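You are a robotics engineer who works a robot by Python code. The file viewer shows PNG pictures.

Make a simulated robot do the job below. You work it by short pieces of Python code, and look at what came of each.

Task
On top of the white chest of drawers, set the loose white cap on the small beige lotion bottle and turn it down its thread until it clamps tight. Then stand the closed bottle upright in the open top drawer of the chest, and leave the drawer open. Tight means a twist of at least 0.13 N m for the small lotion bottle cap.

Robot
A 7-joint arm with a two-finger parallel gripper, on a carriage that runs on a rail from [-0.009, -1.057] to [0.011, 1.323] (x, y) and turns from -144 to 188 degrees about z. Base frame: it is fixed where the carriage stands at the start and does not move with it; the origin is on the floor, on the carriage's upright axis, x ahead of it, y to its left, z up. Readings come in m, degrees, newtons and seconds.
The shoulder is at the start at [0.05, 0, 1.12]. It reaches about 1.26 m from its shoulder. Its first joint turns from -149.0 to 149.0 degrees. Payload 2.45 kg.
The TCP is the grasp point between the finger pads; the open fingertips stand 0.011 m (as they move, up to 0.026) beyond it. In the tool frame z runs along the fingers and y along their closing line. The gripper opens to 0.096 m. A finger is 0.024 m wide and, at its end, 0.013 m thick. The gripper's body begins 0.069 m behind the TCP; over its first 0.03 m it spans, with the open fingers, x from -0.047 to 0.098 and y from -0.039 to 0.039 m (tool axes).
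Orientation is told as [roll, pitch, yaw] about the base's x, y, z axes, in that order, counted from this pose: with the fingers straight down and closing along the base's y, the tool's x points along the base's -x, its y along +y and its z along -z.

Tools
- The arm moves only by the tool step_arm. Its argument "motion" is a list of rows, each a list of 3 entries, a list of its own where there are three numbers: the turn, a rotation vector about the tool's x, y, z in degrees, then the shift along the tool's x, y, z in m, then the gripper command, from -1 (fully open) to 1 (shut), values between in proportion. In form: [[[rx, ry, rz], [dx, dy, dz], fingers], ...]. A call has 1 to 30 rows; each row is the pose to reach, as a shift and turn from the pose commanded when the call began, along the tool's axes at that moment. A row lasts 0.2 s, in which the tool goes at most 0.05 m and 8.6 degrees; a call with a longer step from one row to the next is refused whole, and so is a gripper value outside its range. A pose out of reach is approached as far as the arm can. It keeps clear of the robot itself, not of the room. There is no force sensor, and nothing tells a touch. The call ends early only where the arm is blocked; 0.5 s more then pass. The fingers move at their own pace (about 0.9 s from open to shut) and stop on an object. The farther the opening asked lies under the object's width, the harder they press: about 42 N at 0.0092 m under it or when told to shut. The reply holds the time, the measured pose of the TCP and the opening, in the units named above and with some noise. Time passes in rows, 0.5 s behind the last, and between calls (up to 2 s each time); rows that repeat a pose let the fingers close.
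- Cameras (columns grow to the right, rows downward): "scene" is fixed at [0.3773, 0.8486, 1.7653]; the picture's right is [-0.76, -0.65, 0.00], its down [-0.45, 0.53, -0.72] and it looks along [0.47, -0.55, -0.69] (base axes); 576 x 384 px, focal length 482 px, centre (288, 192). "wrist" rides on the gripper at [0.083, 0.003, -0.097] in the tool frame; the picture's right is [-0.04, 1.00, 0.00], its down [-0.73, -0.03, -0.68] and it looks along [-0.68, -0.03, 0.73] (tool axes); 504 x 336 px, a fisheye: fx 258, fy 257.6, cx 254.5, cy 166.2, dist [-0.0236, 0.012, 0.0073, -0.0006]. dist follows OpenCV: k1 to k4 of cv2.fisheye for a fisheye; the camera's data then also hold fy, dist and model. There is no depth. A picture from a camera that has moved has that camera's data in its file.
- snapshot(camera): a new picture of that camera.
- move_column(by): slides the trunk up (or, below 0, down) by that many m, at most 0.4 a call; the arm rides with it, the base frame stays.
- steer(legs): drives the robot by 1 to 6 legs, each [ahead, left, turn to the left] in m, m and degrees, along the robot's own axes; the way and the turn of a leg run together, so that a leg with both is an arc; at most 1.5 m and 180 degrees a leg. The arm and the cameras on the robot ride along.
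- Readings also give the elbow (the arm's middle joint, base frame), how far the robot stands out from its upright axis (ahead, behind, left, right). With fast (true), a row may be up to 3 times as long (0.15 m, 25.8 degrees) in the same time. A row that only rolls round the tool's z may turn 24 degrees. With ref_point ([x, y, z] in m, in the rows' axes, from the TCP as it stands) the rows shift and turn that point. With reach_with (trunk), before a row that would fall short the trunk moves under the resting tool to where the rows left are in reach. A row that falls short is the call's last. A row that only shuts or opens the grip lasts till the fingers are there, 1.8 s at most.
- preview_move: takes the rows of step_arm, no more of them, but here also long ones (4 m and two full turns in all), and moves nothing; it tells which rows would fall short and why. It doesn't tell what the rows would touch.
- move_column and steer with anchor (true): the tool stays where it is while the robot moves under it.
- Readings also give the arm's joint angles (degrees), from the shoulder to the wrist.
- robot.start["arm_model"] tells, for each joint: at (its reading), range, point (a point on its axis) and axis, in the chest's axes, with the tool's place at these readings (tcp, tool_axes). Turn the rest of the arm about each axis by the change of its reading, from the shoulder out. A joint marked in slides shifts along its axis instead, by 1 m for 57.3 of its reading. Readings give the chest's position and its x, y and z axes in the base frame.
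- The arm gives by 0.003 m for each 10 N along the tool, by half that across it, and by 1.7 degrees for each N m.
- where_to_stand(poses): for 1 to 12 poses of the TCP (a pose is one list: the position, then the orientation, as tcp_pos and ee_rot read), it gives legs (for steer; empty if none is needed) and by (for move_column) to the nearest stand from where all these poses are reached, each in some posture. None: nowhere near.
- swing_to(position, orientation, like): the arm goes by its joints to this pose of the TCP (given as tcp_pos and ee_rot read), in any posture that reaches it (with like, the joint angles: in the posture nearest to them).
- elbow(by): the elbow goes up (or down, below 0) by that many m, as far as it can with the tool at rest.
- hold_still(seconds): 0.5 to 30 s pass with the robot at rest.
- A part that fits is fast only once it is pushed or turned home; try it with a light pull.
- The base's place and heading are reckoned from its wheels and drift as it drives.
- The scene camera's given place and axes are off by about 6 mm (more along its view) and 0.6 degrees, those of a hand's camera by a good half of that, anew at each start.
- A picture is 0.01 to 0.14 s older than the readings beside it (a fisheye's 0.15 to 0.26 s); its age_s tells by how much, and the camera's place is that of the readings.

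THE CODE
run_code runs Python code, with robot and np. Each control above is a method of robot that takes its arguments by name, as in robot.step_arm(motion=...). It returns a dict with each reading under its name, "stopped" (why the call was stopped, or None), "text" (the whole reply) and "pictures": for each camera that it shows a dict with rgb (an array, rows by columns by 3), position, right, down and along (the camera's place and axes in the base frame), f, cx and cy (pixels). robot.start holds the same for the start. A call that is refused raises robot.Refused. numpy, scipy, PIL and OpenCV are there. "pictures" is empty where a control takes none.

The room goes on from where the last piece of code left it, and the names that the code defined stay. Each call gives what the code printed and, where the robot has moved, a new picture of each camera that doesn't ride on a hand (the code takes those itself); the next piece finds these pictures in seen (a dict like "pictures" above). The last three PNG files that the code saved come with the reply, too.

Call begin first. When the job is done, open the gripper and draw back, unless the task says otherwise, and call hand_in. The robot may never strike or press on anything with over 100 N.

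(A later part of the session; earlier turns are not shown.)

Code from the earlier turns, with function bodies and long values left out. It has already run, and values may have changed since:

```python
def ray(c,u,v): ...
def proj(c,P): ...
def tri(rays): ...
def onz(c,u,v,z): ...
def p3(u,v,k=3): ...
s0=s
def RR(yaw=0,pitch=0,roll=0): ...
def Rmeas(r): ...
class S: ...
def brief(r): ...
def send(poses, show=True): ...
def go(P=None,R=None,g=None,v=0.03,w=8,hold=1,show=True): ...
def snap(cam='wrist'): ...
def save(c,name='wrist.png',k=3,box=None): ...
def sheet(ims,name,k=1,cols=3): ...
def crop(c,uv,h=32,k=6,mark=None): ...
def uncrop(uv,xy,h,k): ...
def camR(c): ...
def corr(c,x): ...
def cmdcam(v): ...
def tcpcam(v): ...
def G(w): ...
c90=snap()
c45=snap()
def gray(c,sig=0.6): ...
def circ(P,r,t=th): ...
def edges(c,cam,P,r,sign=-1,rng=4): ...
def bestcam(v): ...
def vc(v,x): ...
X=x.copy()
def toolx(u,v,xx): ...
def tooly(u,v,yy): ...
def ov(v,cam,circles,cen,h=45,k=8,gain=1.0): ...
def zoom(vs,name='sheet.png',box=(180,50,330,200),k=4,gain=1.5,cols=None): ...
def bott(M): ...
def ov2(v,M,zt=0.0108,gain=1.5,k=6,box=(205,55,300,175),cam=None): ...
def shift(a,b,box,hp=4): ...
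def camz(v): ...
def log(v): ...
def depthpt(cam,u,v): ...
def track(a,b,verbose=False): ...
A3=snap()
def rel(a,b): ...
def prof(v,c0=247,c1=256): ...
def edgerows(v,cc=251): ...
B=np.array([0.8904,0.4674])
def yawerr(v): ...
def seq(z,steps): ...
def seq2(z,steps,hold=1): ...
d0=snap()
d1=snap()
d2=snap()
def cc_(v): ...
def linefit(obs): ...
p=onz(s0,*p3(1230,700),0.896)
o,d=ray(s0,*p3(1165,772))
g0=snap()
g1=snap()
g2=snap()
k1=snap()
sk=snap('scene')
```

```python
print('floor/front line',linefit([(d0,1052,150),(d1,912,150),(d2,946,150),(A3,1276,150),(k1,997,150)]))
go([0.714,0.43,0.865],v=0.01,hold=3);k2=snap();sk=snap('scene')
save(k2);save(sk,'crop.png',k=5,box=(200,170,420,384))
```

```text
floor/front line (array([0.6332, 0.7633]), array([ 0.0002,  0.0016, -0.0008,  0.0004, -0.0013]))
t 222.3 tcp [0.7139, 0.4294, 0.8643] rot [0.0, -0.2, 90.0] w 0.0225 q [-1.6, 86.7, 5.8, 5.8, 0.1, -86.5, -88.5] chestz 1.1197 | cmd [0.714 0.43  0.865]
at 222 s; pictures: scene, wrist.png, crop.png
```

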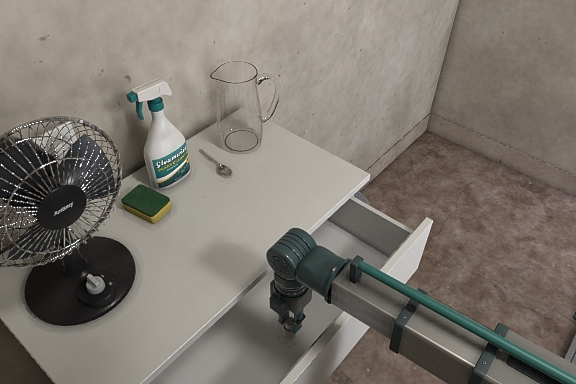

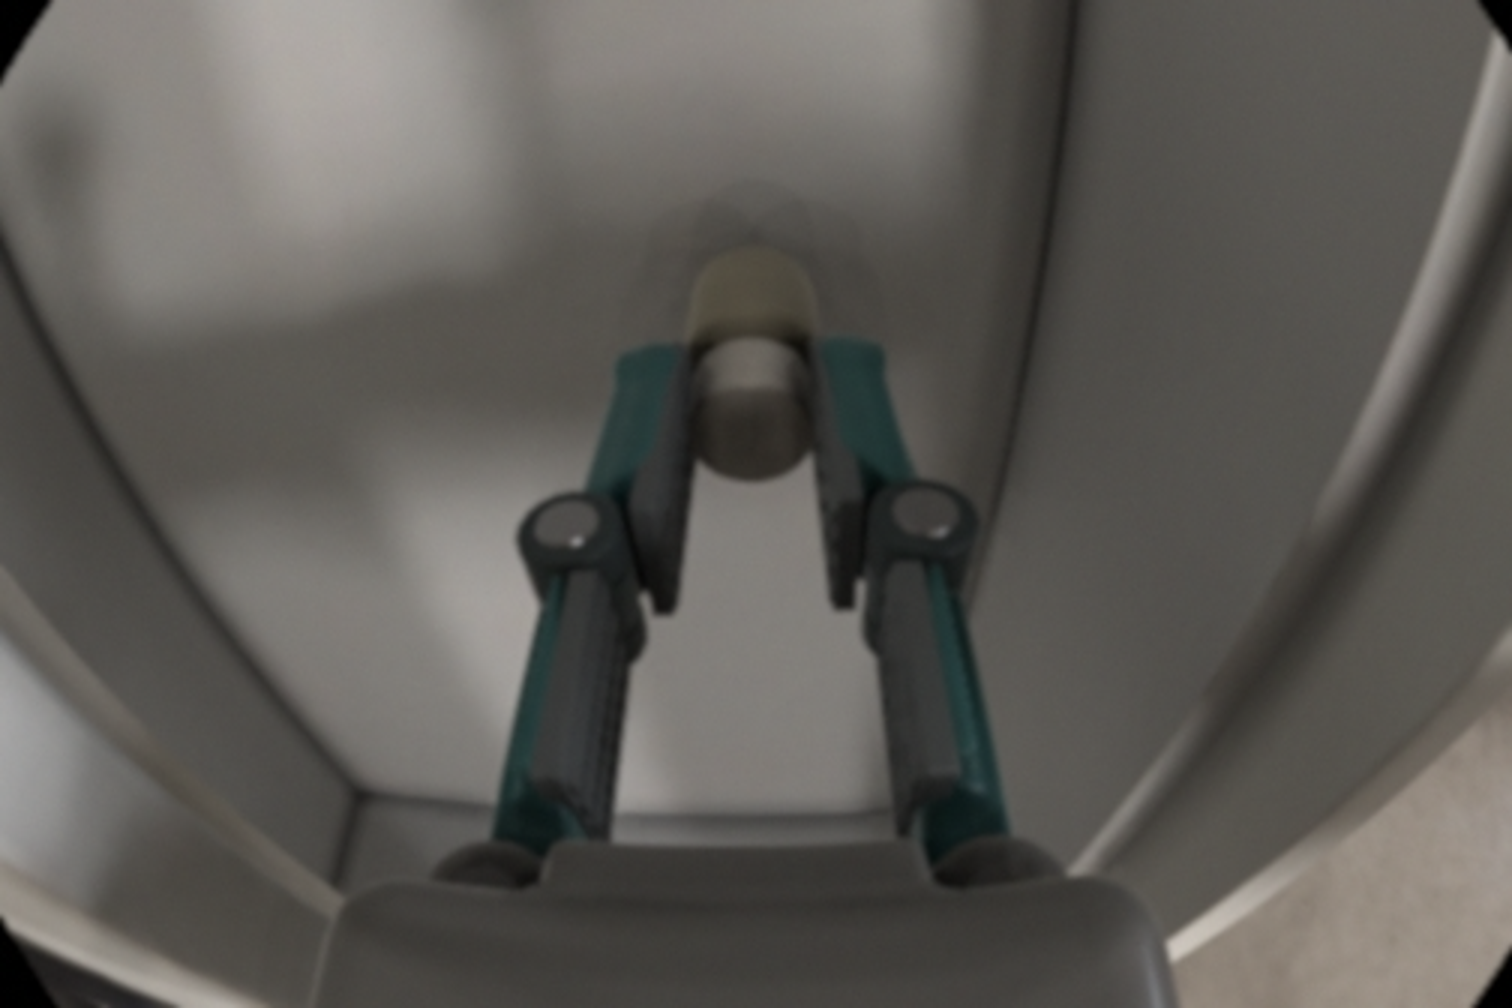

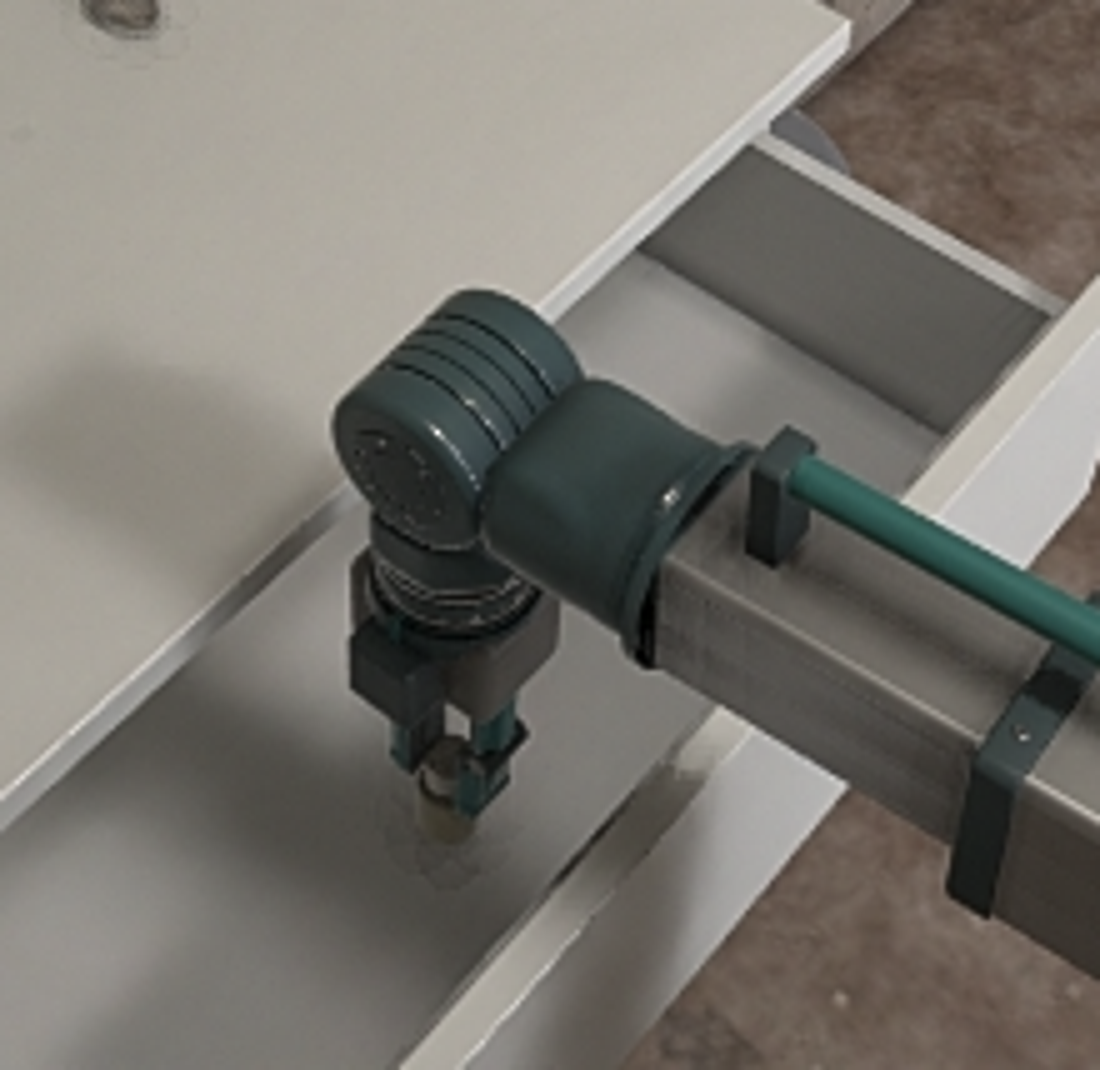

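```python
K=[]
go([0.714,0.43,0.856],v=0.003,hold=1,show=False)
for z in np.arange(0.8535,0.815,-0.0025):
    r=go([0.714,0.43,z],hold=2,show=False);v=snap();K.append(v)
    e1=r['tcp_pos'][2]-z;e2=camz(v)[2]-z
    print(round(z,4),round(e1*1000,1),round(e2*1000,1),r['joint angles'][1],r['chest position'][2],r['stopped'])
    if r['stopped'] or (e1+e2)/2>0.0022: break
zoom(K[-4:],box=(205,45,300,175),k=4,gain=1.8)
sk=snap('scene');save(sk,'crop.png',k=8,box=(240,270,340,370))
```

```text
0.8535 -1.8 -2.4 85.6 1.1197 None
0.851 0.7 -0.6 85.4 1.1197 None
0.8485 0.2 -1.0 85.2 1.1197 None
0.846 -1.0 -0.2 85.0 1.1197 None
0.8435 -0.8 0.4 84.8 1.1197 None
0.841 -0.3 -2.0 84.5 1.1197 None
0.8385 -0.6 -0.5 84.4 1.1197 None
0.836 -1.1 -1.9 84.1 1.1197 None
0.8335 1.2 -1.2 83.9 1.1197 None
0.831 3.5 1.1 83.9 1.1198 None
at 231 s; pictures: scene, sheet.png, crop.png
```

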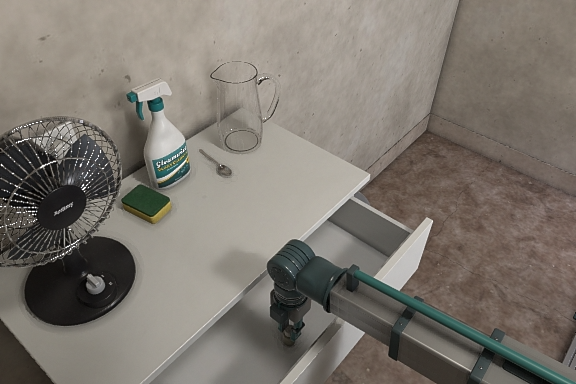

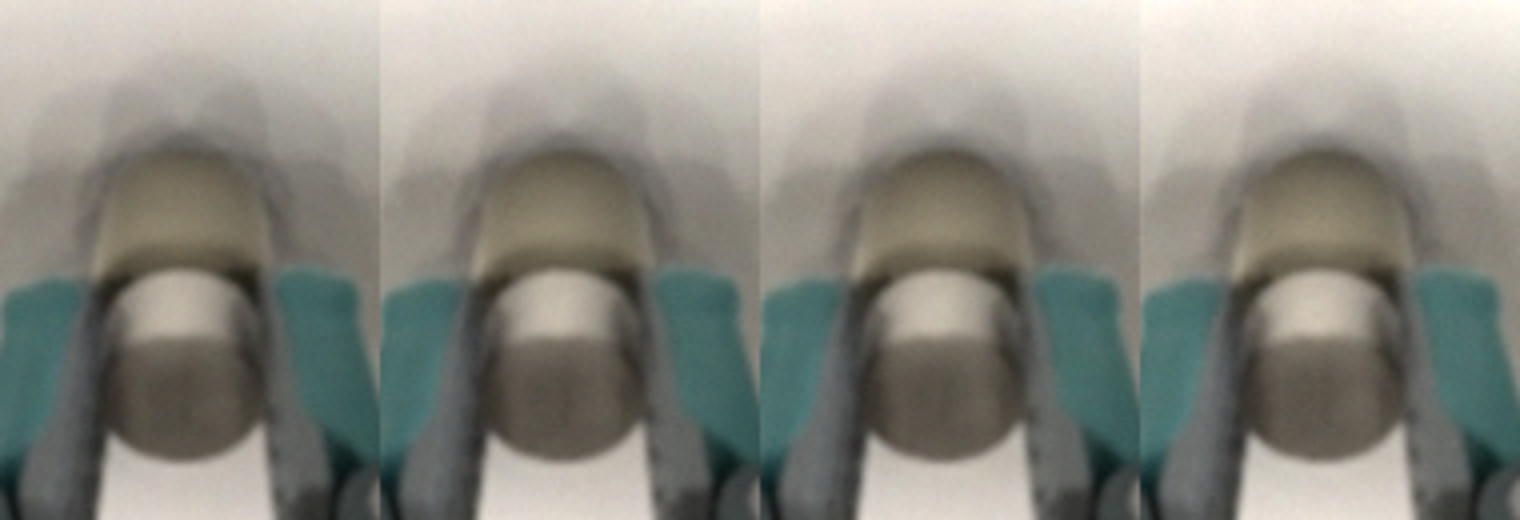

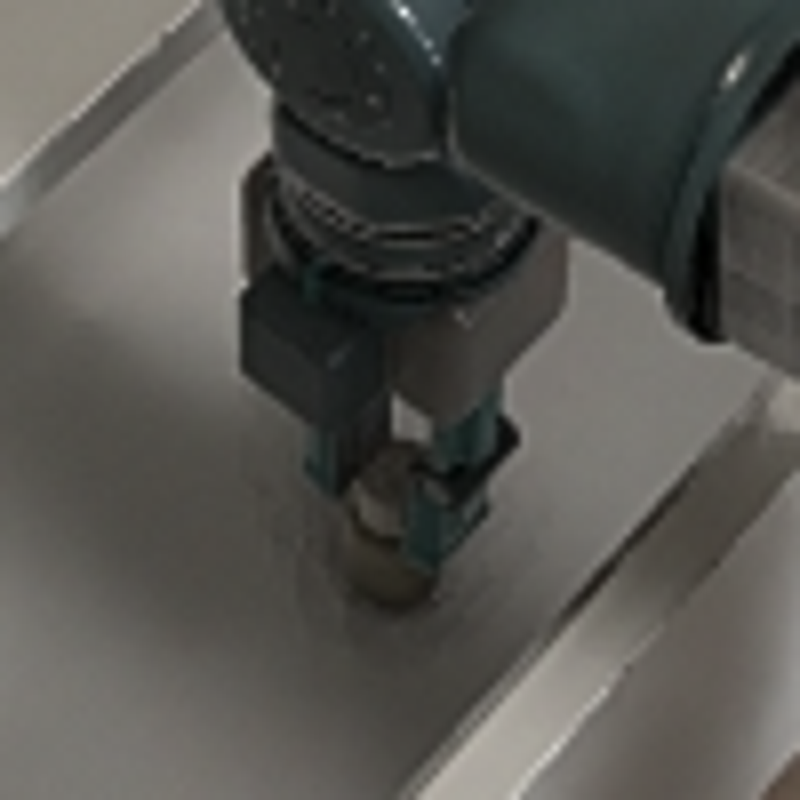

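```python
go([0.714,0.43,0.833],hold=2)
for wd in (0.020,0.026,0.034,0.044): go(g=G(wd),hold=1,show=False)
S.last=robot.hold_still(seconds=1);n0=snap();brief(S.last)
go([0.714,0.43,0.875],v=0.008,hold=1);n1=snap()
go([0.714,0.43,1.04],v=0.025,hold=2);n2=snap()
zoom([n0,n1,n2],box=(190,10,315,175),k=4,gain=1.5)
```

```text
t 231.5 tcp [0.7149, 0.4321, 0.8347] rot [-0.1, -0.2, 90.0] w 0.0225 q [-1.7, 83.9, 5.8, 5.8, 0.1, -83.8, -88.5] chestz 1.1196 | cmd [0.714 0.43  0.833]  
t 235.8 tcp [0.7149, 0.4321, 0.8347] rot [0.0, -0.2, 90.0] w 0.0441 q [-1.7, 83.9, 5.8, 5.8, 0.1, -83.8, -88.5] chestz 1.1197 | cmd [0.714 0.43  0.833]  
t 237.5 tcp [0.7139, 0.43, 0.8743] rot [-0.1, -0.2, 90.0] w 0.0441 q [-1.7, 87.5, 5.8, 5.8, 0.1, -87.3, -88.5] chestz 1.1197 | cmd [0.714 0.43  0.875]  
t 239.3 tcp [0.7145, 0.4306, 1.0393] rot [-0.1, -0.2, 90.0] w 0.0441 q [-1.7, 101.6, 6.1, 6.1, 0.1, -101.4, -88.4] chestz 1.1197 | cmd [0.714 0.43  1.04 ]
at 239 s; pictures: scene, sheet.png
```

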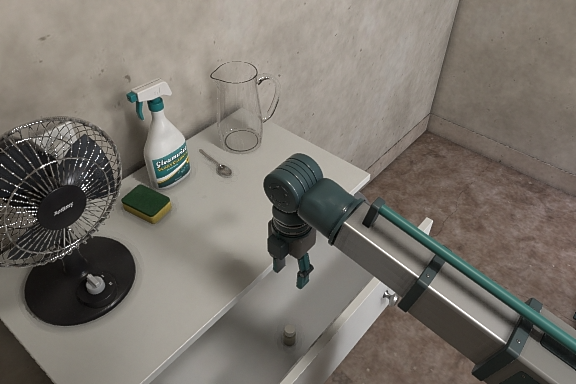

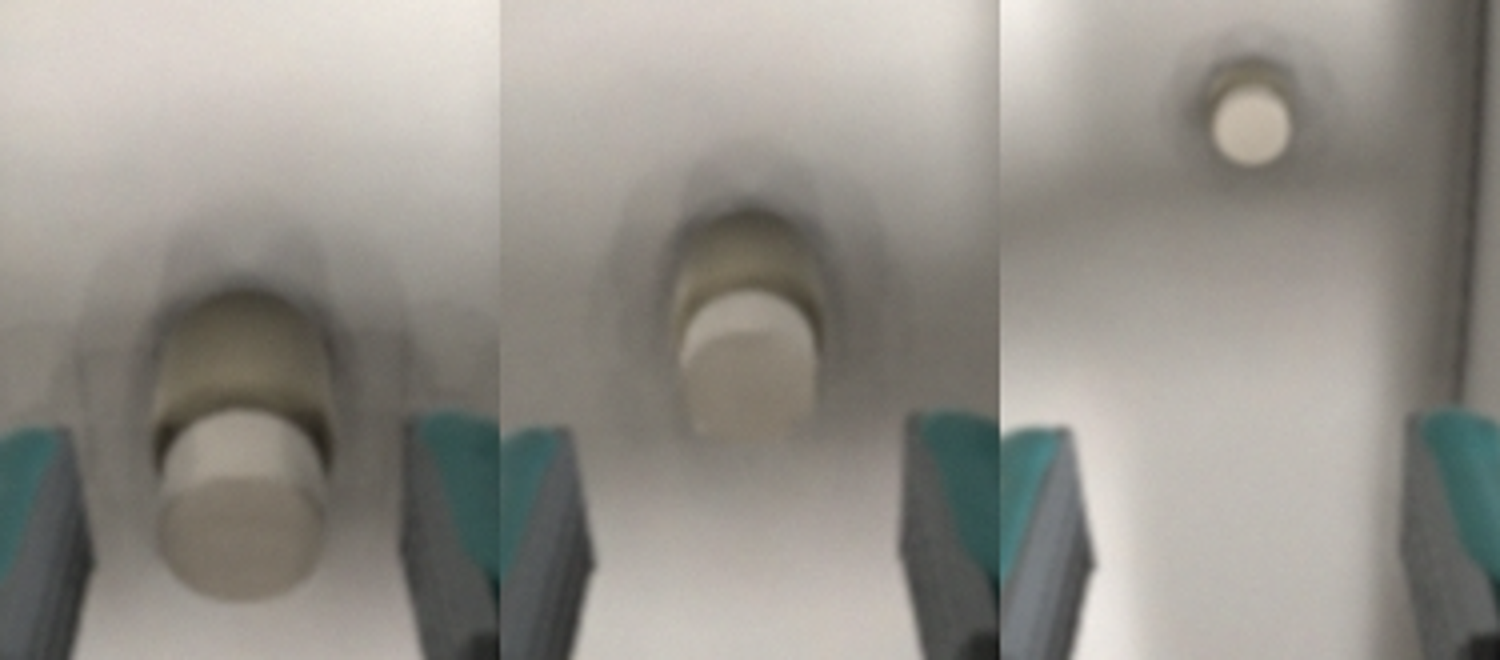

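```python
go([0.70,0.36,1.15],hold=0,show=False)
go([0.68,0.20,1.22],g=-1.0,hold=2);S.last=robot.hold_still(seconds=2)
sf=snap('scene');wf=snap()
sheet([s0['rgb'],sf['rgb']],'sheet.png',cols=2,k=1)
save(sf,'crop.png',k=10,box=(250,295,330,375));save(wf,k=2)
```

```text
t 242.7 tcp [0.6792, 0.2008, 1.2178] rot [-0.5, 0.2, 90.0] w 0.096 q [18.5, 115.5, 7.7, 7.7, 0.1, -115.1, -108.7] chestz 1.1197 | cmd [0.68 0.2  1.22]
at 245 s; pictures: scene, sheet.png, crop.png, wrist.png
```

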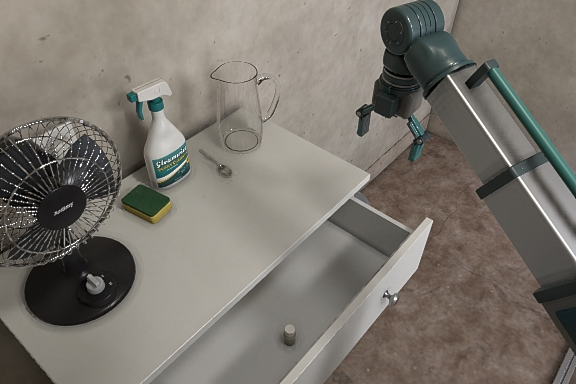

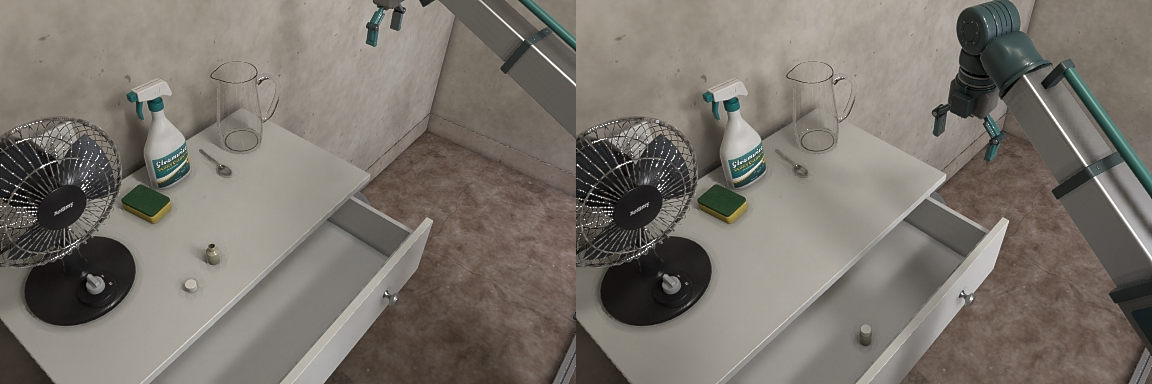

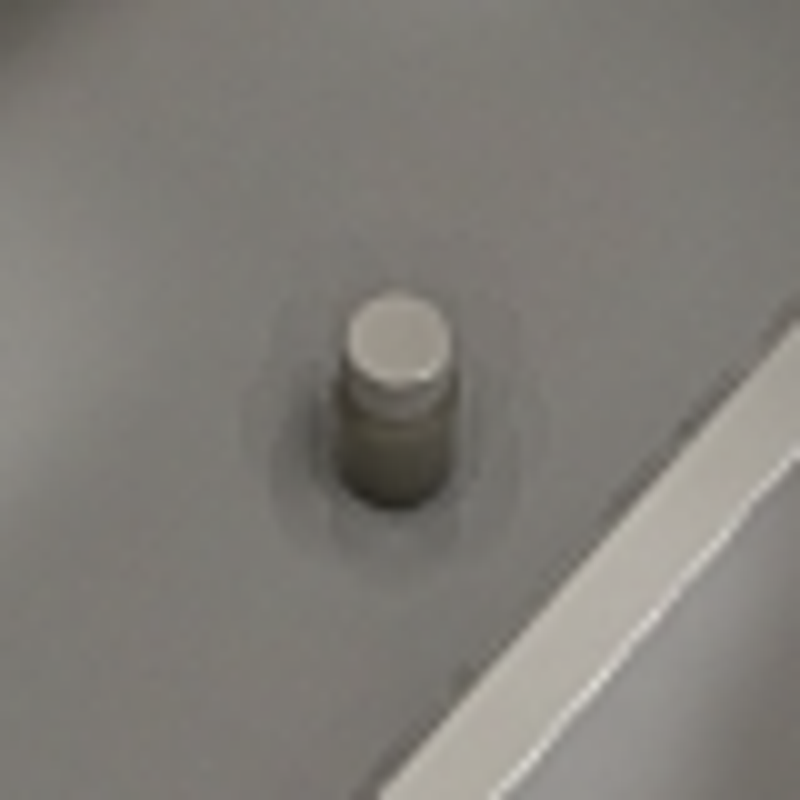

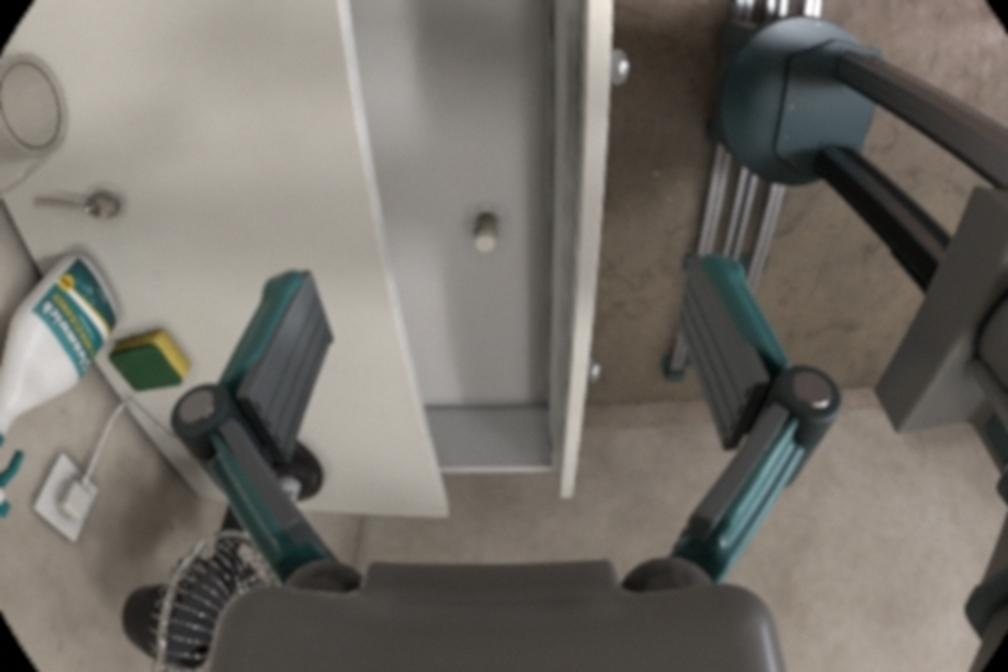

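Request:
hand_in()

```text
Handed in.
```

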